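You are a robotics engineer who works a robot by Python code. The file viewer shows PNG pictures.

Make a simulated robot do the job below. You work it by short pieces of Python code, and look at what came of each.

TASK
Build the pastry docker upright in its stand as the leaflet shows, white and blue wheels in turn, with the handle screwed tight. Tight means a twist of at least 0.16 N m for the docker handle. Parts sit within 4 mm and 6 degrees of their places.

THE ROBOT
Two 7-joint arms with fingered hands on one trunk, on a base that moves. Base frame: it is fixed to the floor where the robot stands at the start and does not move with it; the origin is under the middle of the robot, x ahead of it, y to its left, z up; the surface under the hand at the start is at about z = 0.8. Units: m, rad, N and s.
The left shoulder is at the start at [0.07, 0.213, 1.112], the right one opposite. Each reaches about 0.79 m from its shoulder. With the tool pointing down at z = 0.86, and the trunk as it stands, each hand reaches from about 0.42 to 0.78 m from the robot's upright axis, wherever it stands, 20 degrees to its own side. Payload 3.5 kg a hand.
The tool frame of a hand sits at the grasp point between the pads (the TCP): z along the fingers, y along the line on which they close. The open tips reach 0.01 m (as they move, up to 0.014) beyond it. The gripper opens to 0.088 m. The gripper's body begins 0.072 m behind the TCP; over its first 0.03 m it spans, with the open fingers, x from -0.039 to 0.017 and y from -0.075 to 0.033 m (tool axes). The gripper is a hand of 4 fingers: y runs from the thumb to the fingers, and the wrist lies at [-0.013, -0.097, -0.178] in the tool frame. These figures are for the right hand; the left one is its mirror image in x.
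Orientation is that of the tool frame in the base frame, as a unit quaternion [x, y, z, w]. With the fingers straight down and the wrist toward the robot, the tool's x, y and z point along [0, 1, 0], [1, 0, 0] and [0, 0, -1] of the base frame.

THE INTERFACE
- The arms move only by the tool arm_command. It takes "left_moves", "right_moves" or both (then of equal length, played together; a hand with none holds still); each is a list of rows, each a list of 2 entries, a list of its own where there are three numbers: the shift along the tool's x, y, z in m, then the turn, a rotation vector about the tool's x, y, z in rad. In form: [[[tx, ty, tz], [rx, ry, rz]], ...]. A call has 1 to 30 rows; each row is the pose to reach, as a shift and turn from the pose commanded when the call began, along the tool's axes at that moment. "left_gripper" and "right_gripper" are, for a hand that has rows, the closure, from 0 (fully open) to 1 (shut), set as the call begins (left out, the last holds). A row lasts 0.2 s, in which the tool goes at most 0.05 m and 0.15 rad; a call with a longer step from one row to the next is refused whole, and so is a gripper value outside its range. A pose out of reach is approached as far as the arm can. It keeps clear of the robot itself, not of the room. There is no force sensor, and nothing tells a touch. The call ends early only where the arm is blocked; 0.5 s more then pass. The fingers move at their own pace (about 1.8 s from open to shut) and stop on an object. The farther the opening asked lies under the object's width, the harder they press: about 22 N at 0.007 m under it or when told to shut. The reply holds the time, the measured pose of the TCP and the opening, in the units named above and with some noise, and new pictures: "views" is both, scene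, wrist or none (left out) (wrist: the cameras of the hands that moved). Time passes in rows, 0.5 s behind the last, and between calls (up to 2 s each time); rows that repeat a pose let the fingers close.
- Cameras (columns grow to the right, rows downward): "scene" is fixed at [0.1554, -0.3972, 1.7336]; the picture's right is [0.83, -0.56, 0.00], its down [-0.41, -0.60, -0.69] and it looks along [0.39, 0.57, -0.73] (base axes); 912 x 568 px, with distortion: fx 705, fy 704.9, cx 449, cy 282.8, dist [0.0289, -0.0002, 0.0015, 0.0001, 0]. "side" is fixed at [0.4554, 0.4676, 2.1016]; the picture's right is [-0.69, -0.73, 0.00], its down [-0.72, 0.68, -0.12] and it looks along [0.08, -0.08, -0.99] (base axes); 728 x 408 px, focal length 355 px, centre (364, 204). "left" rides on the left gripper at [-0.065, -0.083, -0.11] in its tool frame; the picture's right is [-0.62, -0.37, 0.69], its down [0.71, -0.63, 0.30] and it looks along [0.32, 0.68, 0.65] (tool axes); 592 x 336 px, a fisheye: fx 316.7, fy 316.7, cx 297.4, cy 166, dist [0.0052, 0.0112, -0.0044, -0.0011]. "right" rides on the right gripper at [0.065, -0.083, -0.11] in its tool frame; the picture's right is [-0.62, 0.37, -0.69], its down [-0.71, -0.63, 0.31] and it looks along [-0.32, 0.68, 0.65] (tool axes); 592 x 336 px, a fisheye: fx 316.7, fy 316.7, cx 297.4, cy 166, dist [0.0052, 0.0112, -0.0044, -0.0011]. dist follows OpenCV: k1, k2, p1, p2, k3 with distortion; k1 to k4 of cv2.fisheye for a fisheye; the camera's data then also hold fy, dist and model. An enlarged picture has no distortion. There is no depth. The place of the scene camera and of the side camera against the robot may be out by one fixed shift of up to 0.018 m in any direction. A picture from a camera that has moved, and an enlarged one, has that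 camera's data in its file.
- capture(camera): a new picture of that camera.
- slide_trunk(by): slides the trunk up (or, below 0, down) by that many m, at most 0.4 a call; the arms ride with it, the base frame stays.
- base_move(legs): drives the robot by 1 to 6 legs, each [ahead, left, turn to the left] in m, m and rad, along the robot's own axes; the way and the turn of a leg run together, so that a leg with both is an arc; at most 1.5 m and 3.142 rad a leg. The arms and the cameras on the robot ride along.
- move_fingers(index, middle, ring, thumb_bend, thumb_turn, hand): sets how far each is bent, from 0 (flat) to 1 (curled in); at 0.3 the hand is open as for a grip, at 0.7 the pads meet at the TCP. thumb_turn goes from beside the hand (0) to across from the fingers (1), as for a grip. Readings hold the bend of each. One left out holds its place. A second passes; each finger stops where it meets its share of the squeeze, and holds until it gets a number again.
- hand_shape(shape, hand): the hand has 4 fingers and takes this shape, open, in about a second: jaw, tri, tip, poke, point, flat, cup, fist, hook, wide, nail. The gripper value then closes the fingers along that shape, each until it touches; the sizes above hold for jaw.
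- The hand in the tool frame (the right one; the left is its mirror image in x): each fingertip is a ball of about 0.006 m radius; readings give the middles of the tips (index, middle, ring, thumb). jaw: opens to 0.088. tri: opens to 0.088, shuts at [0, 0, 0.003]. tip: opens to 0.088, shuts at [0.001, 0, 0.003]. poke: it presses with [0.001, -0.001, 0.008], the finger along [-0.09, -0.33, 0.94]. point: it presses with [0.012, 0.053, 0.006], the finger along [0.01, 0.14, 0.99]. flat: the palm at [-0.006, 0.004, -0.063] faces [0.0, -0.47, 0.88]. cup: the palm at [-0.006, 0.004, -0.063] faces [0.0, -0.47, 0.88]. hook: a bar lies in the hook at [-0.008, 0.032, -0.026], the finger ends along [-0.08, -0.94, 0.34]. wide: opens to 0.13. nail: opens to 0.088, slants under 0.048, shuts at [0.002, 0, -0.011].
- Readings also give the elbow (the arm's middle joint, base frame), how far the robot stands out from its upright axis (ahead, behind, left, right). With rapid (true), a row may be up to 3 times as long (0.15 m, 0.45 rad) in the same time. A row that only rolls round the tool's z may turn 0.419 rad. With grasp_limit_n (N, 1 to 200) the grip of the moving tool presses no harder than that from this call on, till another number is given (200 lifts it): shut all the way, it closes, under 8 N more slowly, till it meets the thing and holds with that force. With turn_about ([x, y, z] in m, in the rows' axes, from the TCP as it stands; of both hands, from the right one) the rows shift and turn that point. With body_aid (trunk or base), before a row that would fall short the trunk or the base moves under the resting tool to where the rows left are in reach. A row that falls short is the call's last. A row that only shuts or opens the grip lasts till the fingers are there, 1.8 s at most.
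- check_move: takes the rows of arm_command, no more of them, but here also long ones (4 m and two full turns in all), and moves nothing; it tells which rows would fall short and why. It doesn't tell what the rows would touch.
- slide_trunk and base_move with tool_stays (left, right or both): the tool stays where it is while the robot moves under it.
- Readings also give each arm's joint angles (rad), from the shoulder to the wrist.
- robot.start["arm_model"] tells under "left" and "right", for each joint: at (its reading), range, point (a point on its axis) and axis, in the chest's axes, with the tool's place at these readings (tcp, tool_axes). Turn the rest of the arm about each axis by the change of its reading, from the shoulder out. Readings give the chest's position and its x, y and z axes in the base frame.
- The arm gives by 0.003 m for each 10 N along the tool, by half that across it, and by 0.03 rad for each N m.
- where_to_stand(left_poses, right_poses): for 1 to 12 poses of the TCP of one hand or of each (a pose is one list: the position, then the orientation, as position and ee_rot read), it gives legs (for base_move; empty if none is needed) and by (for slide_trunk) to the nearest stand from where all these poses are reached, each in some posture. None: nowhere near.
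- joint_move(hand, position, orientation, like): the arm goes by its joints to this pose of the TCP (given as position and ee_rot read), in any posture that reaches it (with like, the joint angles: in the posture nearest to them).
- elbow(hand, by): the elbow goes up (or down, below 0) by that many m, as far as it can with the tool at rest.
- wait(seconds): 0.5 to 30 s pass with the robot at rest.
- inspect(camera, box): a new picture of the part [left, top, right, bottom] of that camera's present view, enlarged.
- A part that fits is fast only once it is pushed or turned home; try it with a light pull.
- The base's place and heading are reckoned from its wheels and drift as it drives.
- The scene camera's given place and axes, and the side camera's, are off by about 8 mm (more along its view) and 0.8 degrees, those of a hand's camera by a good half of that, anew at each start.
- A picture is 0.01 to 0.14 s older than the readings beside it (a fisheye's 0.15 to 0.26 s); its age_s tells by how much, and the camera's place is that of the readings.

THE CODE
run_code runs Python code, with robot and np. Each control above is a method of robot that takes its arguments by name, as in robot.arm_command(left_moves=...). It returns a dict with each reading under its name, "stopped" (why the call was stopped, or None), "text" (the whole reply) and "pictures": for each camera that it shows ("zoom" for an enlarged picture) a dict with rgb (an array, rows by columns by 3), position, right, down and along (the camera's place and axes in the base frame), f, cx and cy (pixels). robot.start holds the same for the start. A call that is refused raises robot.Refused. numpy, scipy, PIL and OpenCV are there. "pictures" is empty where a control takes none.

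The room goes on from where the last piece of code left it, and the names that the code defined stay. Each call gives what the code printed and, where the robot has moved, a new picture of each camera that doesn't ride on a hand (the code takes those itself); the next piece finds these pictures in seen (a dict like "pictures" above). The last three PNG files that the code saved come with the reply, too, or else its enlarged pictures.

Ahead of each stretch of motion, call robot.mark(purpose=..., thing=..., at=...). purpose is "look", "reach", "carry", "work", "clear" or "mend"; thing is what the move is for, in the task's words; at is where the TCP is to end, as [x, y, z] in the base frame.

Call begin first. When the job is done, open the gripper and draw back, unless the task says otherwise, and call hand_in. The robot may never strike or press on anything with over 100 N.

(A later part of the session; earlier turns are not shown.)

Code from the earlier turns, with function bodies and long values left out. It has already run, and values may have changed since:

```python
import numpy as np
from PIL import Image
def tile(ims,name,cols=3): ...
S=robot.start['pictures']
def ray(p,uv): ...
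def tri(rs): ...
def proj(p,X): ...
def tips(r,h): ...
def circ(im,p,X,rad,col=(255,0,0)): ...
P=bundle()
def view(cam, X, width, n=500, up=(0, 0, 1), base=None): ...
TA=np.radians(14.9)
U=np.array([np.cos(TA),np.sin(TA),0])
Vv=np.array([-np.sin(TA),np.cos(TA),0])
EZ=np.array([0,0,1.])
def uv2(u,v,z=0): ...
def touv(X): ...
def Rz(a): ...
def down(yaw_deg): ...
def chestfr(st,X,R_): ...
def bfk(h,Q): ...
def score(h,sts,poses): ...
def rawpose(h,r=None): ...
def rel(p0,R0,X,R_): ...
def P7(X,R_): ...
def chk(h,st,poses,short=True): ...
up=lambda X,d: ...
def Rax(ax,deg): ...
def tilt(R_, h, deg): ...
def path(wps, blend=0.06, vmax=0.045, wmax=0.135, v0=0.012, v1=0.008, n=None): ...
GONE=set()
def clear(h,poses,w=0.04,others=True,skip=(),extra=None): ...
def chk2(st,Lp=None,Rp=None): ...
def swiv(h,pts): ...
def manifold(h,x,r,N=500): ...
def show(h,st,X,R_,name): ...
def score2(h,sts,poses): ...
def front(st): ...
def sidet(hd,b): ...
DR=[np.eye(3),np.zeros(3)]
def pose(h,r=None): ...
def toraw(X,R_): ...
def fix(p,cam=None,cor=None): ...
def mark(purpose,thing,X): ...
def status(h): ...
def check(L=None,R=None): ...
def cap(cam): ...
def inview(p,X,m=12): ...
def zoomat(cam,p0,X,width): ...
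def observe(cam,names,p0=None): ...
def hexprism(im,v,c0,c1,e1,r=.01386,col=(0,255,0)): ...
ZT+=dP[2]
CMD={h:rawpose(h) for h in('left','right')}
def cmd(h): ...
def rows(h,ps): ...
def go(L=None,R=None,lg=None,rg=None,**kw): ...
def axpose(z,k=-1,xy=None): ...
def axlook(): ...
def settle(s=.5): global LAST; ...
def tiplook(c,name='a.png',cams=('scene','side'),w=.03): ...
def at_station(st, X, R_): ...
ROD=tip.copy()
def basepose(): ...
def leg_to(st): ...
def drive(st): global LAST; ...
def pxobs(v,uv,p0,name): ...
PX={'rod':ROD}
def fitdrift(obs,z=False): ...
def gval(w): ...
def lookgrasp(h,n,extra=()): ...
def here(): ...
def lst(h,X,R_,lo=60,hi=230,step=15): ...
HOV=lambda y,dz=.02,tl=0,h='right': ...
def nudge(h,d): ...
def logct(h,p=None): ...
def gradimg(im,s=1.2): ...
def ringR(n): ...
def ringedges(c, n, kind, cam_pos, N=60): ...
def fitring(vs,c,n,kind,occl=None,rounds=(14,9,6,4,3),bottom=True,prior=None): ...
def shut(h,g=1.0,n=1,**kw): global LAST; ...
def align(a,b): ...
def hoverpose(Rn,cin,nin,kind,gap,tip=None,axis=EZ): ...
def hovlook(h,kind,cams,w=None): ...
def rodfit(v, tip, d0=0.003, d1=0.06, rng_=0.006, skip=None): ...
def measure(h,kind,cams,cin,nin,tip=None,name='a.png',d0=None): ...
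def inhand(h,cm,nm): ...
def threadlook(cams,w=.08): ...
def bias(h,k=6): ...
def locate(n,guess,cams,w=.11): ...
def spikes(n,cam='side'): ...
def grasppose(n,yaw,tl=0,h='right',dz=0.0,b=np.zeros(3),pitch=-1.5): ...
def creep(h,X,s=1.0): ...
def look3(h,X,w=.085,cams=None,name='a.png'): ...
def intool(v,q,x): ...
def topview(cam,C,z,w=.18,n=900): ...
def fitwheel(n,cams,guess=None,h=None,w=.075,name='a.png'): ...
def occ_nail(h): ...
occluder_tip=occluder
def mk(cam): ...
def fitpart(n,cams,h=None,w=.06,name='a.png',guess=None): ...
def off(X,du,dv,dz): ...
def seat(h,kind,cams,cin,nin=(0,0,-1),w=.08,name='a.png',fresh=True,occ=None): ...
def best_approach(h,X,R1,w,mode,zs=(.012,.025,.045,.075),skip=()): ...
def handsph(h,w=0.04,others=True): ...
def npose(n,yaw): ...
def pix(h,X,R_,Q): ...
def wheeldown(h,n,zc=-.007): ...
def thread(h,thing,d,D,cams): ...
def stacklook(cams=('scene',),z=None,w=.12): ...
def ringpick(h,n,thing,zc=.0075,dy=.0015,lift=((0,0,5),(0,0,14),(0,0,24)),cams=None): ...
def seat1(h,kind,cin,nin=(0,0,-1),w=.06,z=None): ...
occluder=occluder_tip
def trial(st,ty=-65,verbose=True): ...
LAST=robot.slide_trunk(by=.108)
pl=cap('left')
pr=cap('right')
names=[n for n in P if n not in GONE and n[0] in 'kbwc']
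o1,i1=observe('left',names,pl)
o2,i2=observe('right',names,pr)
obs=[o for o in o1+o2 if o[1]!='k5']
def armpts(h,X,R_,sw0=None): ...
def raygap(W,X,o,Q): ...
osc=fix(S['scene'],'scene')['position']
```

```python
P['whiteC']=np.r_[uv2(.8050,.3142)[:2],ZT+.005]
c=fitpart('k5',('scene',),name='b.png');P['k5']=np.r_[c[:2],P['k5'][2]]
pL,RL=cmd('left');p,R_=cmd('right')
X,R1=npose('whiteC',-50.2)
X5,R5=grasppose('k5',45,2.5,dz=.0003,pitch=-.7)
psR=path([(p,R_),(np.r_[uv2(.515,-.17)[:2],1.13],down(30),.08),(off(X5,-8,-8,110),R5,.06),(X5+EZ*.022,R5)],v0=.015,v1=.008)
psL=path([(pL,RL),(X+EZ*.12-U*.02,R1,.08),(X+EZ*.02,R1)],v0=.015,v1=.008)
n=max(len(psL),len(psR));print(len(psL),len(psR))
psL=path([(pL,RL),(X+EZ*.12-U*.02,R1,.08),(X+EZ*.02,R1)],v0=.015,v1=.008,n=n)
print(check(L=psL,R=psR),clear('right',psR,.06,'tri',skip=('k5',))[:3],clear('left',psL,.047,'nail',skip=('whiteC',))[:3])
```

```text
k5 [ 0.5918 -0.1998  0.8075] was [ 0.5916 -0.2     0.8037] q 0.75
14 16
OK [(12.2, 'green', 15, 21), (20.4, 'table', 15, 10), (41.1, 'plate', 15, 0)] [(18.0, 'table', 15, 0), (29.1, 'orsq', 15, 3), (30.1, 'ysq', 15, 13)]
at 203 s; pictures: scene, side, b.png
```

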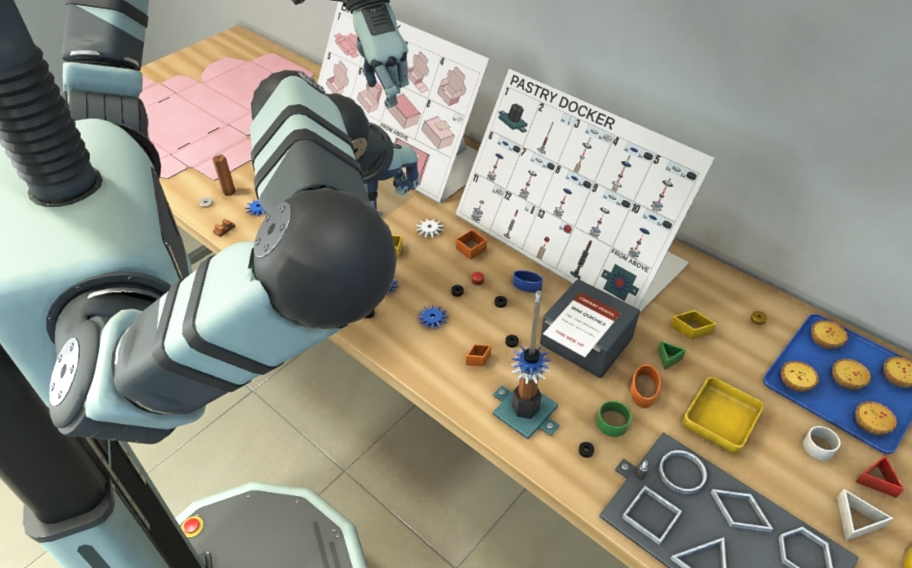

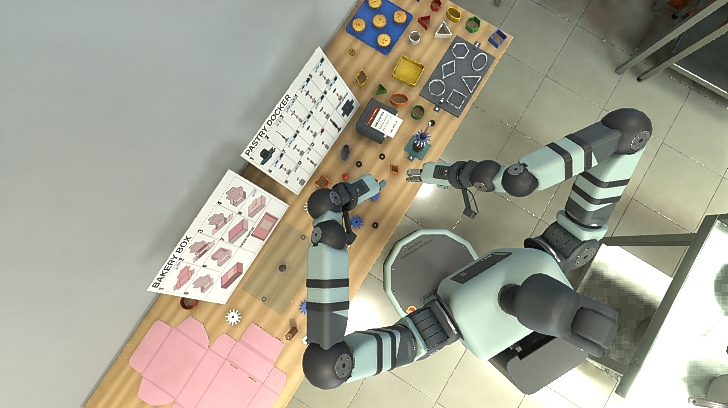

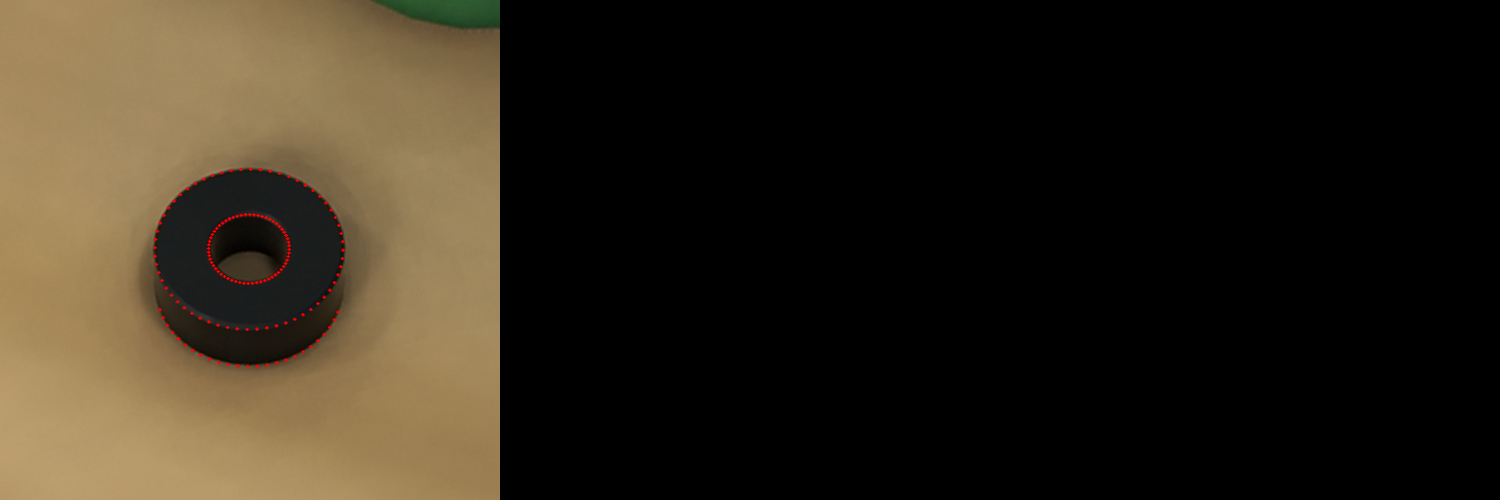

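```python
mark('reach','white wheel',X)
go(L=psL,R=psR,rg=gval(.036));settle(.5)
def wheelhover(h,n,cams):
    global occluder
    S['scene']=cap('scene');S['side']=cap('side');occluder=occ_nail
    c,out=fitwheel(n,cams,None,h,w=.1)
    p2,R2=pose(h);print(LAST[h+'_fingertips'][0],LAST[h+'_fingertips'][3],'yaw %.1f'%np.degrees(np.arctan2(*touv(R2[:,1])[1::-1])),'P in tool',(R2.T@(P[n]-p2)*1e3).round(1),'fit in tool',(R2.T@(c-p2)*1e3).round(1));return c
c=wheelhover('left','whiteC',('left','scene'))
```

```text
t 207.0 n 16 err mm [-1.4  1.2  1.2] deg [ 0.1   0.31 -0.04]
left uvz [0.804  0.3157 0.8136] w 0.0475 swiv 144 q [ 1.74  0.78  0.42  1.46 -0.06  0.02 -1.19] margin 1.05
t 207.0 n 16 err mm [-0.2  1.   0.9] deg [ 0.18 -0.09 -0.19]
right uvz [ 0.5918 -0.1987  0.8301] w 0.0353 swiv 131 q [ 1.47  0.57  0.93  0.92  0.29 -0.69 -2.04] margin 0.88
left [0.8099 0.3145 0.8071] spike 25.1 462
scene [0.8067 0.3154 0.8071] spike 24.9 554
joint [0.8068 0.3153 0.8071] q 1.1082726534169265
[-0.0002, 0.0303, -0.0103] [-0.0009, -0.0298, -0.0107] yaw -50.2 P in tool [-0.2  1.8  9.2] fit in tool [1.8 2.  6.5]
at 208 s; pictures: scene, side, a.png
```

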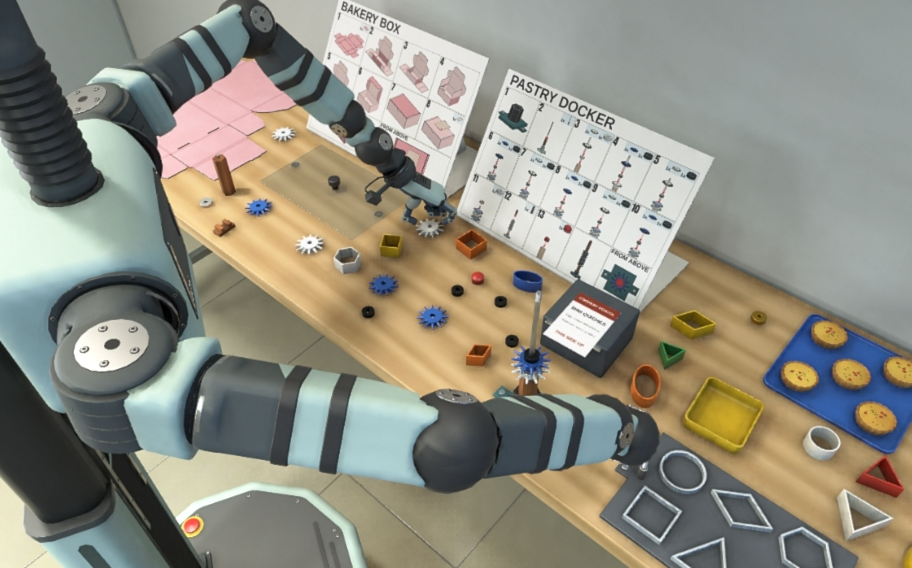

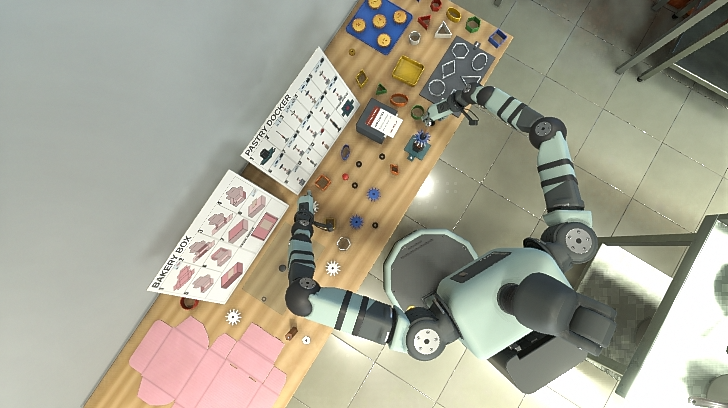

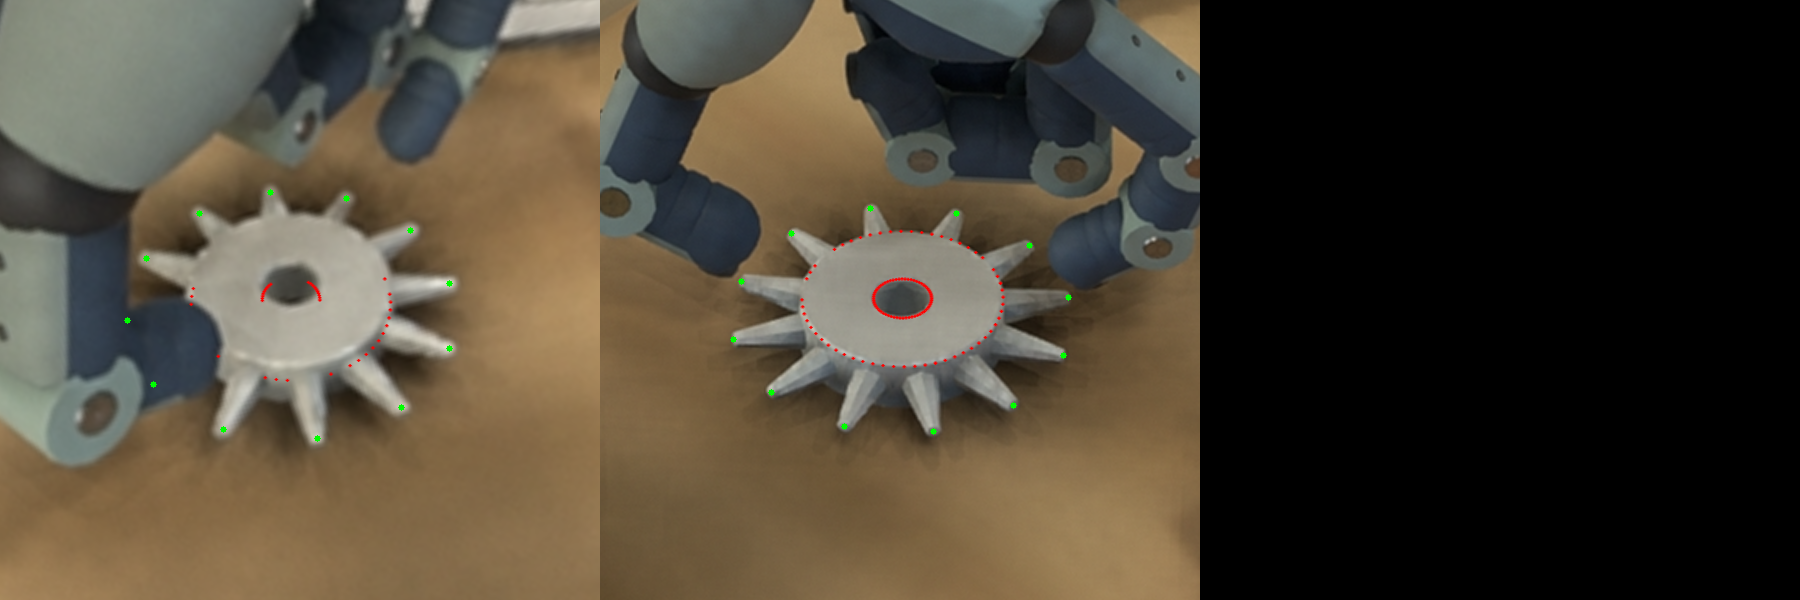

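```python
Xv=np.r_[P['whiteC'][:2],ZT+.009];vl=view('left',Xv,.1,600);vs_=view('scene',Xv,.1,600)
T=(DR[0]@tips(LAST,'left')[[0,3]].T).T+DR[1]
print('predicted px',proj(vl,T).round(0),proj(vs_,T).round(0))
W_,e=tri([ray(vl,(290,284)),ray(vs_,(302,298))]);print('wheel',touv(W_),e)
I_,e=tri([ray(vl,(410,131)),ray(vs_,(485,253))]);print('index',touv(I_),e,touv(T[0]))
T_,e=tri([ray(vl,(177,343)),ray(vs_,(125,237))]);print('thumb',touv(T_),e,touv(T[1]))
p2,R2=pose('left');print('wheel - mid, tool axes',R2.T@(W_-(I_+T_)/2)*1e3)
ims=[]
for v in(vl,vs_):
    im=v['rgb'].copy();circ(im,v,T,.006);ims.append(Image.fromarray(im))
tile(ims,'a.png',2)
```

```text
predicted px [[400. 139.]
 [164. 363.]] [[472. 238.]
 [110. 219.]]
wheel [0.8073 0.315  0.8081] [np.float64(0.0012272263494961227), np.float64(0.0012272263494962723)]
index [0.8243 0.2897 0.8228] [np.float64(0.0011297279754342248), np.float64(0.0011297279754343963)] [0.8234 0.2922 0.8237]
thumb [0.7869 0.3357 0.8223] [np.float64(0.0017128803808446333), np.float64(0.0017128803808444245)] [0.7844 0.338  0.8244]
wheel - mid, tool axes [ 2.8026 -0.6402 14.4364]
at 208 s; pictures: a.png
```

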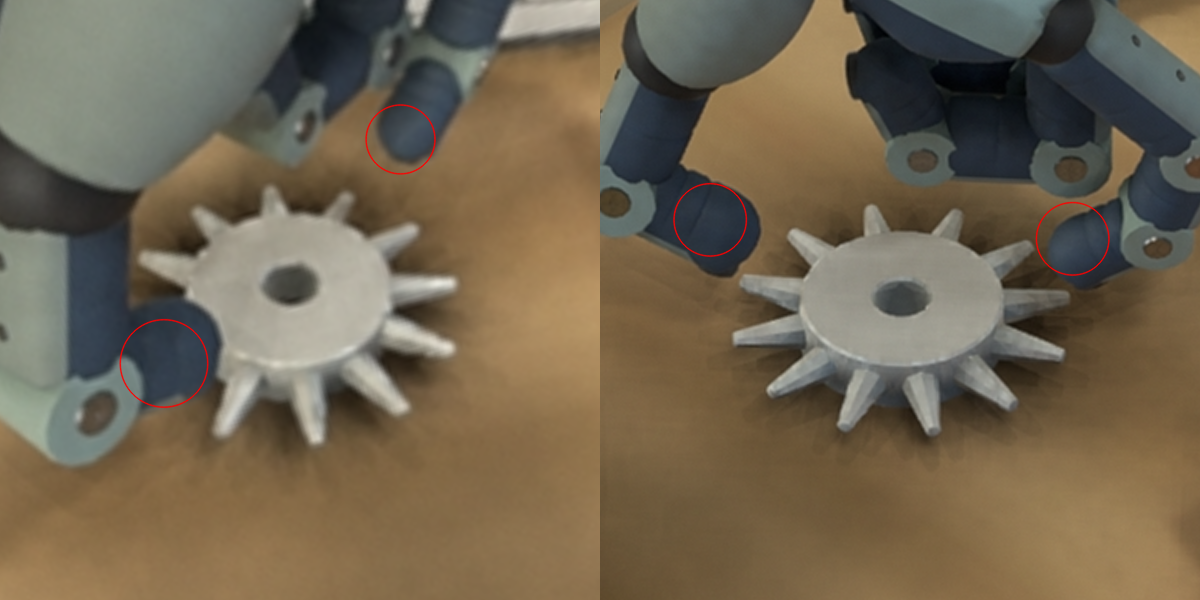

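```python
p2,R2=pose('left');P['whiteC']=np.r_[(p2+R2@np.array([.0027,-.0003,0]))[:2],ZT+.005]
wheeldown('left','whiteC',-.0075)
V1=look3('left',P['whiteC']+EZ*.005,.10,cams=('left','scene'),name='b.png')
shut('left',1.0,3,grasp_limit_n=5)
V1=look3('left',P['whiteC']+EZ*.005,.10,cams=('left','scene'))
```

```text
t 208.4 n 3 err mm [-0.7 -0.9  3.9] deg [-0.05  0.1  -0.04]
left uvz [0.806  0.3155 0.7958] w 0.047 swiv 145 q [ 1.67  0.76  0.43  1.39 -0.1   0.01 -1.18] margin 1.12
[0.0003, 0.0303, -0.011] [0.0002, -0.0293, -0.0108] TCP h -3.6 wheel in tool [ 1.3 -1.7 -8.6]
t 209.5 w 0.038 [[-0.0007, 0.0236, -0.0107], [-0.0006, -0.0263, -0.0112]] None z -0.0041
at 210 s; pictures: scene, side, b.png, a.png
```

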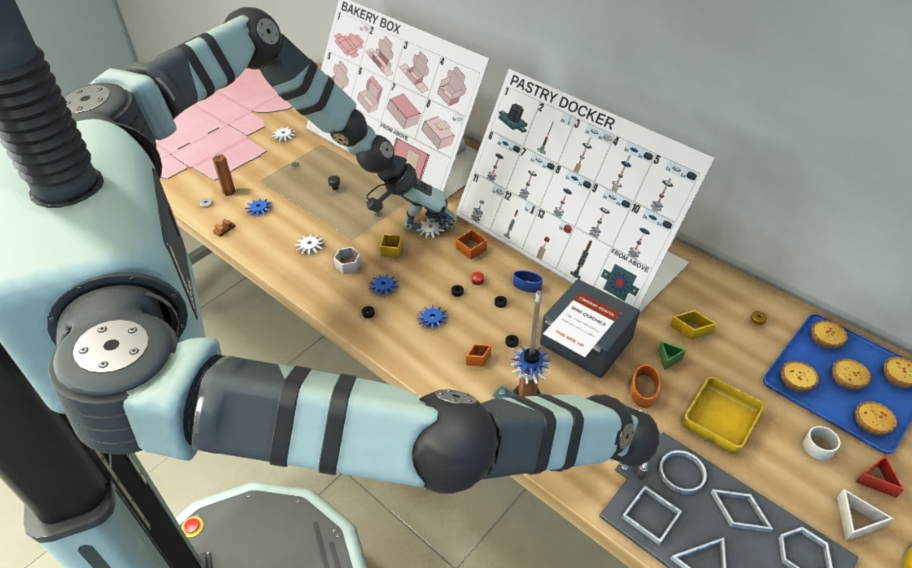

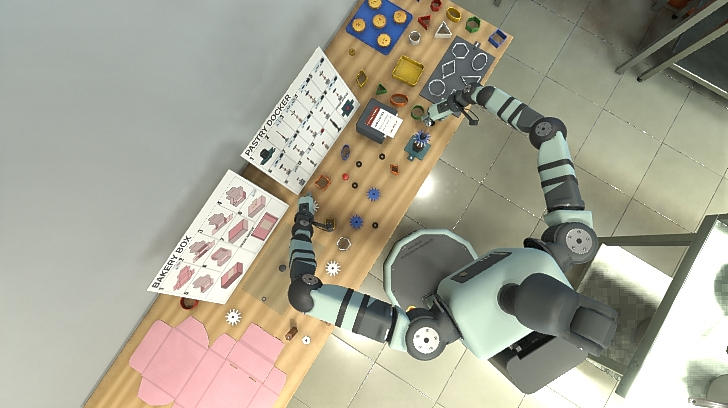

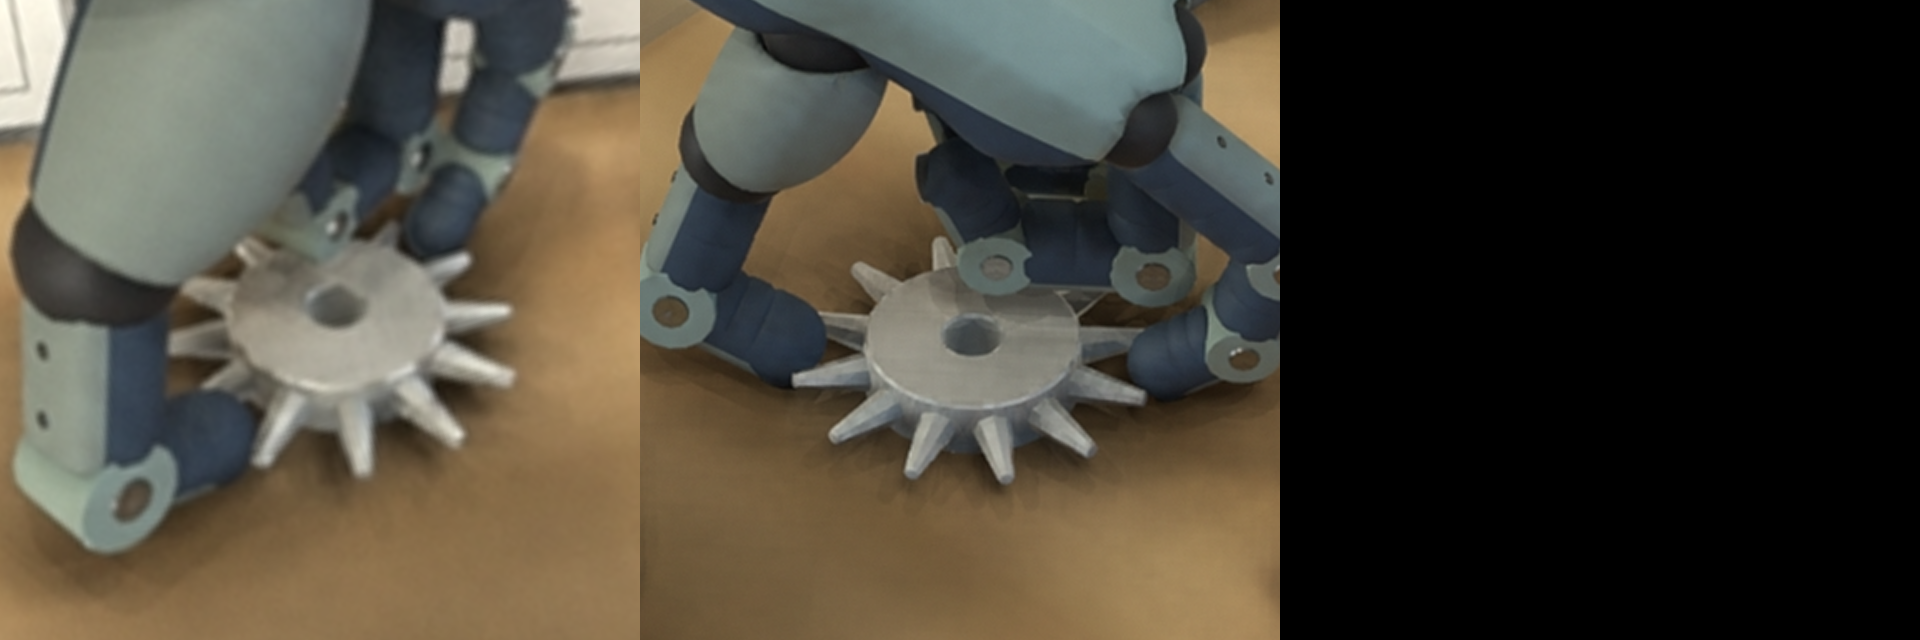

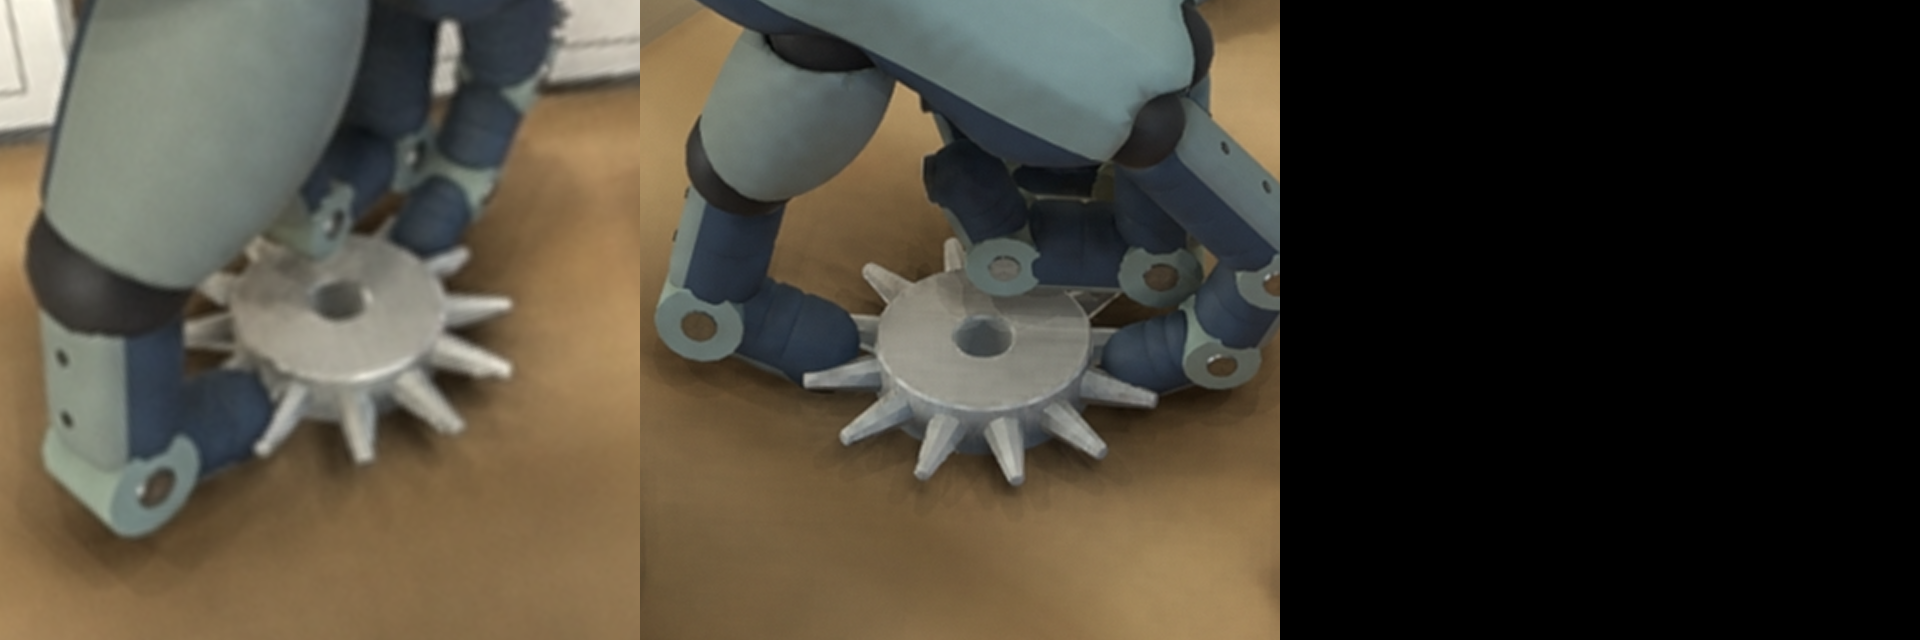

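```python
def wheellift(h,n,cams):
    global LAST
    p,R_=cmd(h);thing=('blue' if n[0]=='b' else 'white')+' wheel'
    mark('carry',thing,p+EZ*.024)
    go(**{h[0].upper():[(p+EZ*z,R_) for z in(.008,.016,.024)]})
    tp=np.array(LAST[h+'_fingertips']);s=tp[0,1]-tp[3,1];print('span %.1f'%(s*1e3))
    ci,ni=seat(h,n[0],cams,(tp[0]+tp[3])/2,name='b.png')
    if not .042<s<.049: print('NOT FROZEN');return ci,ni
    LAST=robot.move_fingers(ring=0.95,hand=h);GONE.add(n)
    return seat(h,n[0],cams,ci,ni)
ci,ni=wheellift('left','whiteC',('left','scene'))
```

```text
t 210.6 n 3 err mm [ 0.1 -0.7  1.9] deg [-0.    0.26 -0.19]
left uvz [0.8068 0.3155 0.8178] w 0.0315 swiv 143 q [ 1.76  0.8   0.43  1.47 -0.03  0.01 -1.2 ] margin 1.04
span 47.4
in tool [ -1.5  -3.3 -10.2] [-0.024 -0.112 -0.993] q 1.00 tips [[-0.0005, 0.0183, -0.0097], [-0.001, -0.0291, -0.0103]] 0.0315 t 210.6
in tool [ -2.3  -4.5 -10. ] [ 0.003 -0.1   -0.995] q 0.88 tips [[-0.002, 0.0181, -0.0089], [-0.0012, -0.0287, -0.0095]] 0.0329 t 211.6
at 212 s; pictures: scene, side, b.png, a.png
```

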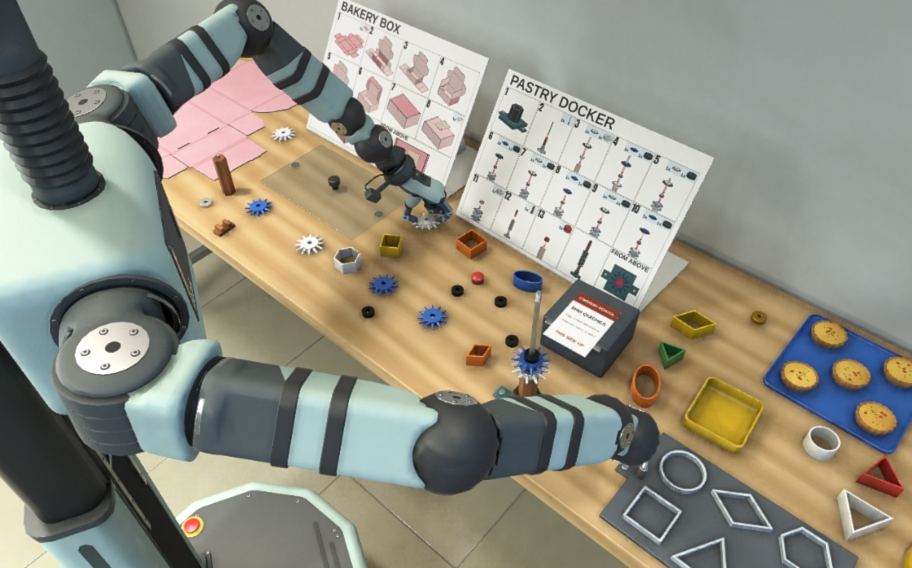

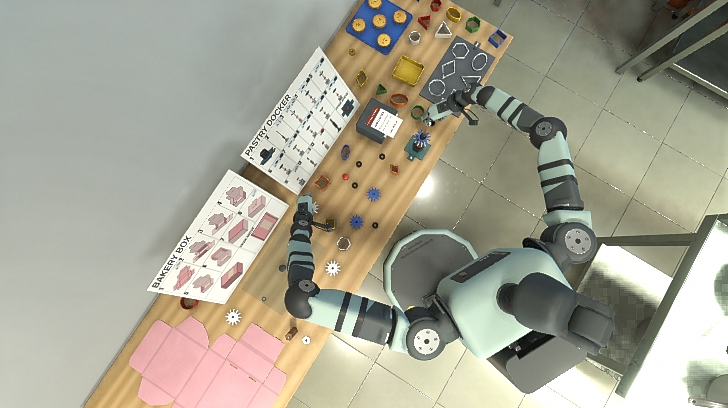

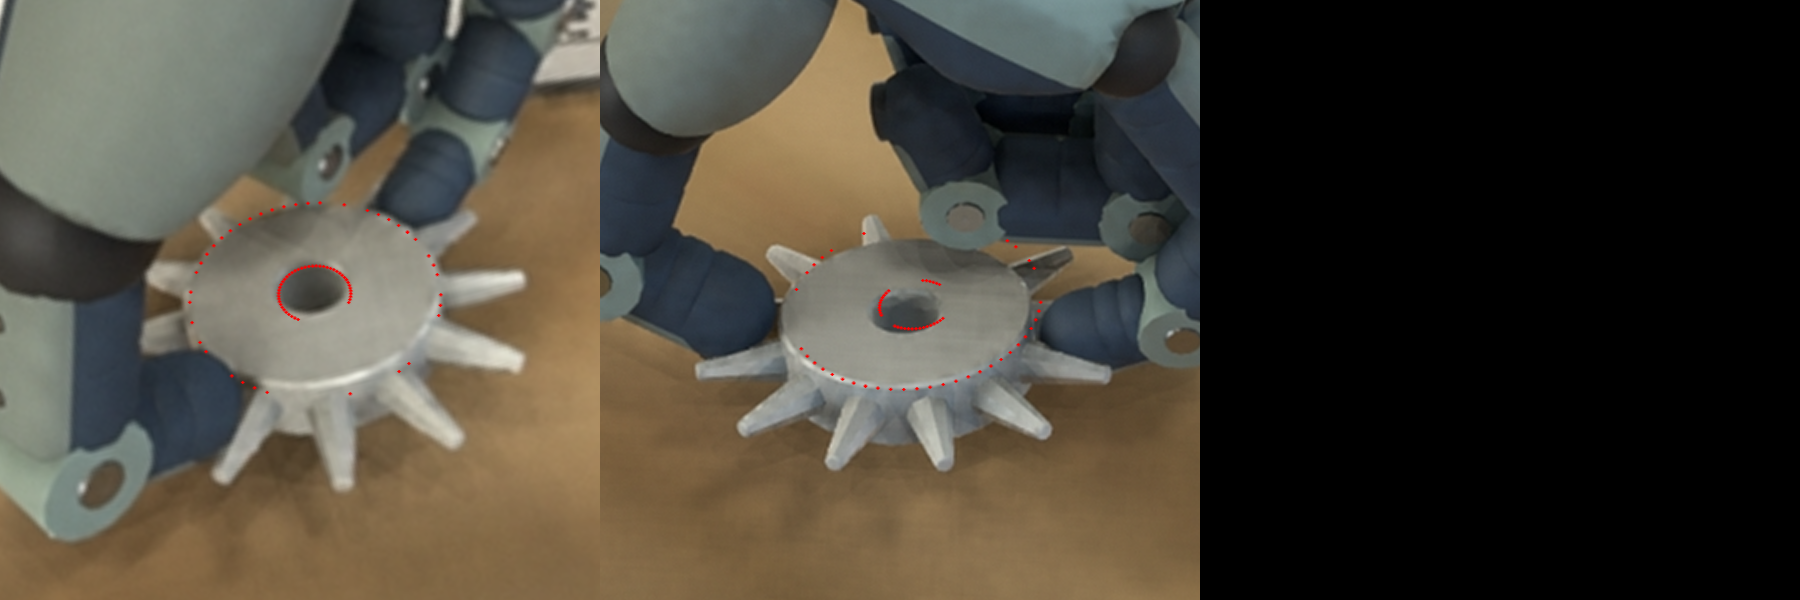

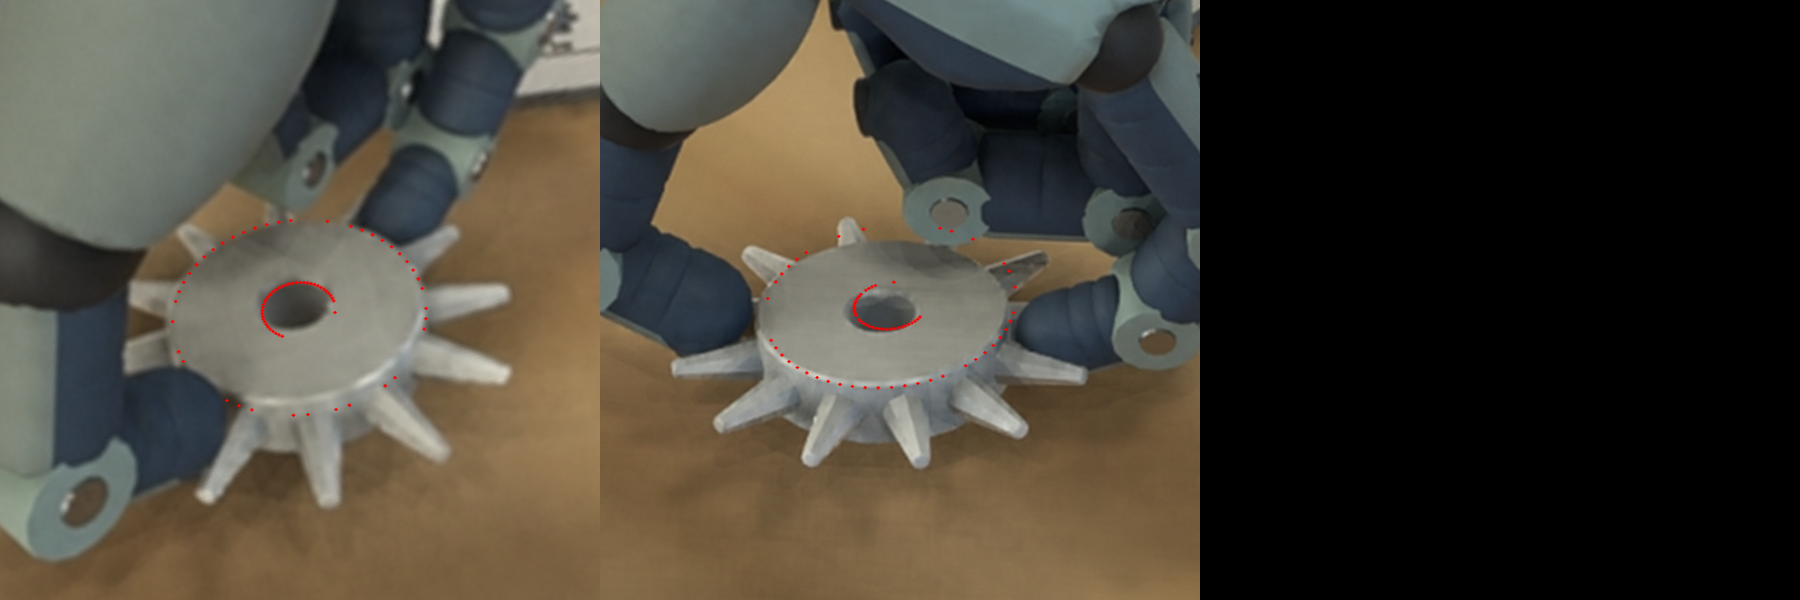

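```python
def seat(h,kind,cams,cin,nin=(0,0,-1),w=.08,name='a.png',fresh=True,occ=None):
    p,R_=pose(h);c=p+R_@np.array(cin);n=R_@np.array(nin,float)
    occ=occ or(occ_nail if LAST[h+'_fingertips'][3][2]<-.004 else occluder_tip);ims=[];N=[];C=[]
    for cam in cams:
        if fresh and cam in('scene','side'): S[cam]=cap(cam)
        v=view(cam,c,w,600)
        c1,n1,im,q=fitring([v],c,n,kind,occ(h),rounds=(30,22,14),bottom=kind in'gk',prior=lambda a,b:np.r_[(a-c)@R_[:,2]/.00003,(b-n)/.003])
        c1,n1,im,q=fitring([v],c1,n1,kind,occ(h),rounds=(14,10,8,5,3),bottom=kind in'gk',prior=lambda a,b:np.r_[(a-c)@R_[:,2]/.00003,(b-n)/.03])
        ims.append(Image.fromarray(im[0]));N.append(R_.T@n1);C.append(R_.T@(c1-p));print('  ',cam,(C[-1]*1e3).round(1),N[-1].round(3),'q %.2f'%q)
    tile(ims,name,3);ni=np.mean(N,0);ni/=np.linalg.norm(ni)
    print('tips',np.array(LAST[h+'_fingertips'])[[0,1,3]].round(4).tolist(),LAST[h+'_gripper_width'],'t',LAST['time_s']);return C[0],ni
ci,ni=seat('left','w',('left','scene'),(-.0015,-.0045,-.0103),(.1,-.05,-.99))
```

```text
left [ -1.1  -4.  -10.3] [ 0.112 -0.064 -0.992] q 0.56
   scene [ -4.2  -5.8 -10.3] [ 0.091 -0.056 -0.994] q 0.93
tips [[-0.002, 0.0181, -0.0089], [0.0071, -0.0026, -0.0397], [-0.0012, -0.0287, -0.0095]] 0.0329 t 211.6
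at 212 s; pictures: a.png
```

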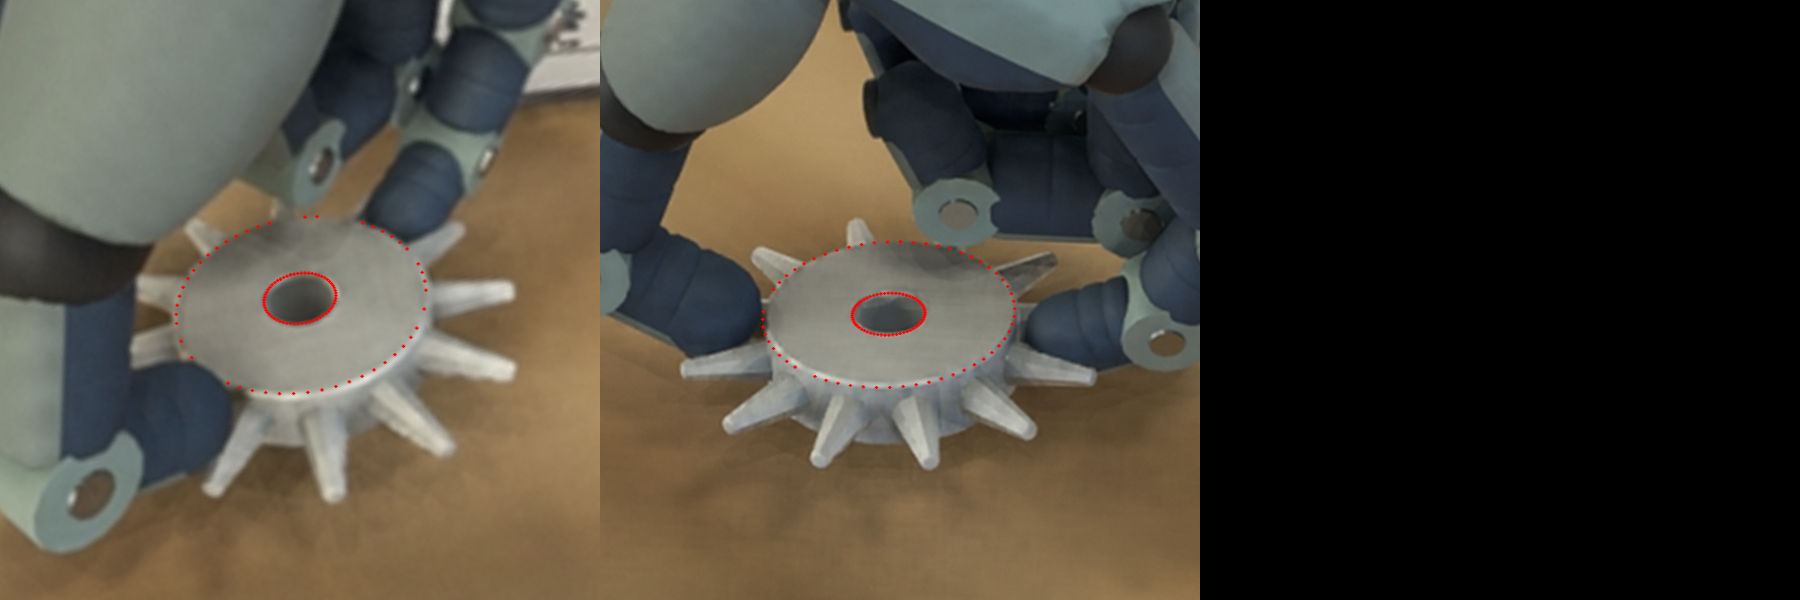

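```python
def carry(h,kind,thing,ci,ni,yaw,vias=(),b=np.zeros(3),up=.06,vmax=.042,cams=None,dry=False,last=(.612,.015)):
    global occluder
    p,R_=cmd(h);Xh,Rh=hoverpose(down(yaw),ci,ni,kind,.008);Xh=Xh-b;k=h[0].upper()
    ps=path([(p,R_),(p+EZ*up,R_,.04)]+list(vias)+[(np.r_[uv2(*last)[:2],Xh[2]+.014],Rh,.07),(Xh+EZ*.006,Rh,.01),(Xh,Rh)],vmax=vmax,v0=.01,v1=.006)
    mode='nail' if kind in'bw' else'tri'
    ex=np.array([[*ci[:2],ci[2]+.005,.029 if kind in'bw' else .013]])
    print(len(ps),check(**{k:ps+[(Xh-EZ*.028,Rh)]})[:300],clear(h,ps[1:],.035 if kind in'bw' else .02,mode)[:3],'load',clear(h,ps[2:-3],.03,mode,extra=ex)[:2])
    if dry: return ps
    mark('carry',thing,Xh);go(**{k:ps});settle(.5)
    S['scene']=cap('scene');S['side']=cap('side');occluder=occ_nail if kind in'bw' else occluder_tip
    r=measure(h,kind,cams or(h,'scene'),ci,ni);print(np.array(LAST[h+'_fingertips'])[[0,1,3]].round(4).tolist());return r
BL_=np.array([-.001,0,.0008])
ps=carry('left','w','white wheel',ci,ni,-65,b=BL_,dry=True)
```

```text
17 OK [(18.8, 'rod', 15, 10), (58.7, 'orsq', 0, 3), (60.5, 'ysq', 0, 12)] load [(18.7, 'rod', 11, 34), (61.1, 'ysq', 0, 34)]
at 212 s; pictures: scene, side
```

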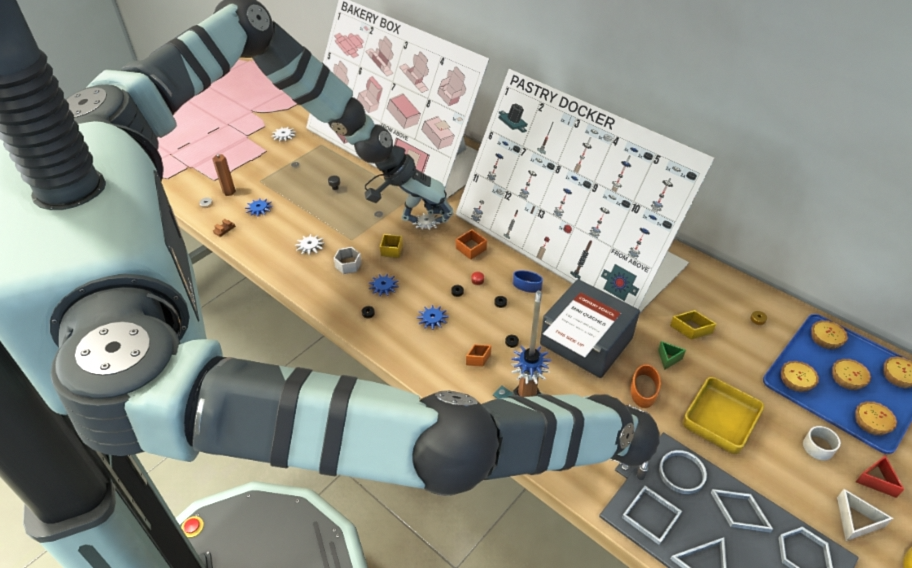

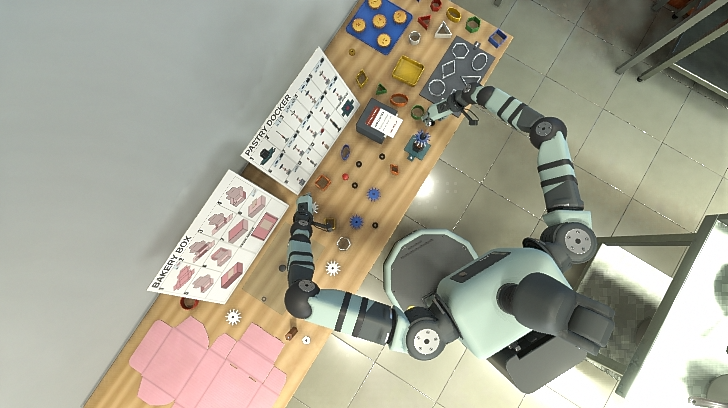

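```python
cm,nm=carry('left','w','white wheel',ci,ni,-65,b=BL_)
```

```text
17 OK [(18.8, 'rod', 15, 10), (58.7, 'orsq', 0, 3), (60.5, 'ysq', 0, 12)] load [(18.7, 'rod', 11, 34), (61.1, 'ysq', 0, 34)]
t 216.0 n 17 err mm [ 0.4 -0.6  0.9] deg [ 0.09 -0.15  0.04]
left uvz [ 0.5934 -0.0914  1.0792] w 0.0322 swiv 157 q [ 2.23 -0.26  0.91  1.25  0.65 -0.31 -0.52] margin 0.14
left rod off -2.4 slope -0.010 sc 22 ring-rod lateral 2.4 tilt [0.2 0.2] q 1.04
scene rod off 0.3 slope 0.000 sc 30 ring-rod lateral 1.2 tilt [-0.5 -0.2] q 0.89
offset uv mm [-1.2 -2.1] gap [9.9 8. ] by arm [ 1.4 -0.4  8.1]
[[-0.002, 0.0181, -0.0089], [0.0071, -0.0026, -0.0397], [-0.0012, -0.0287, -0.0095]]
at 217 s; pictures: scene, side, a.png
```

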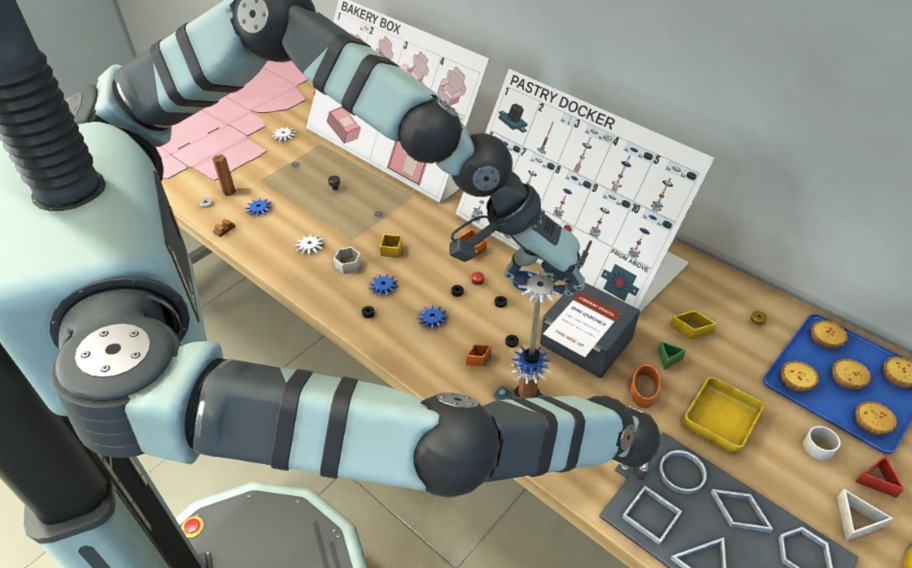

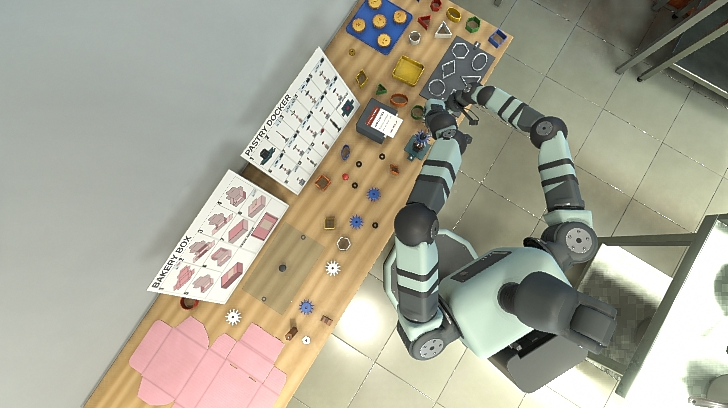

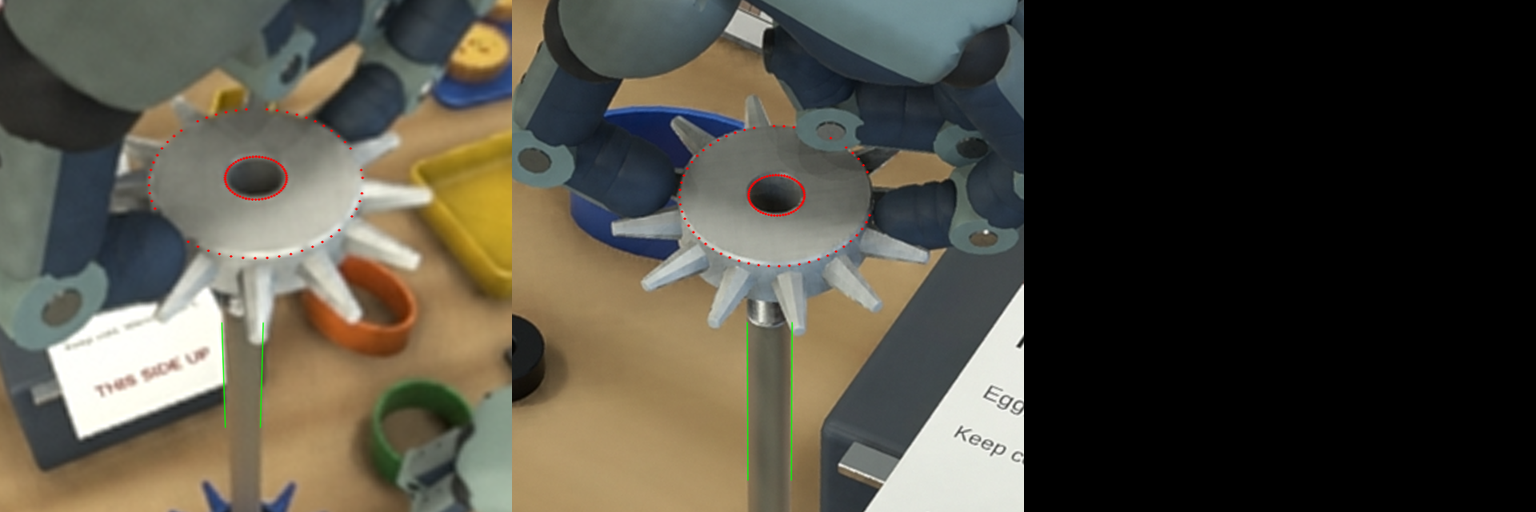

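```python
thread('left','white wheel',U*.0010+Vv*.0018,.024,('left','scene'))
```

```text
t 218.2 n 6 err mm [ 1.2 -0.1  1.7] deg [-0.09  0.03  0.05]
left uvz [ 0.5952 -0.0893  1.056 ] w 0.0322 swiv 156 q [ 2.2  -0.26  0.89  1.27  0.62 -0.26 -0.51] margin 0.14
[[-0.002, 0.0181, -0.0089], [0.0071, -0.0026, -0.0397], [0.0216, -0.007, -0.0456], [-0.0012, -0.0287, -0.0095]]
at 218 s; pictures: scene, side, a.png
```

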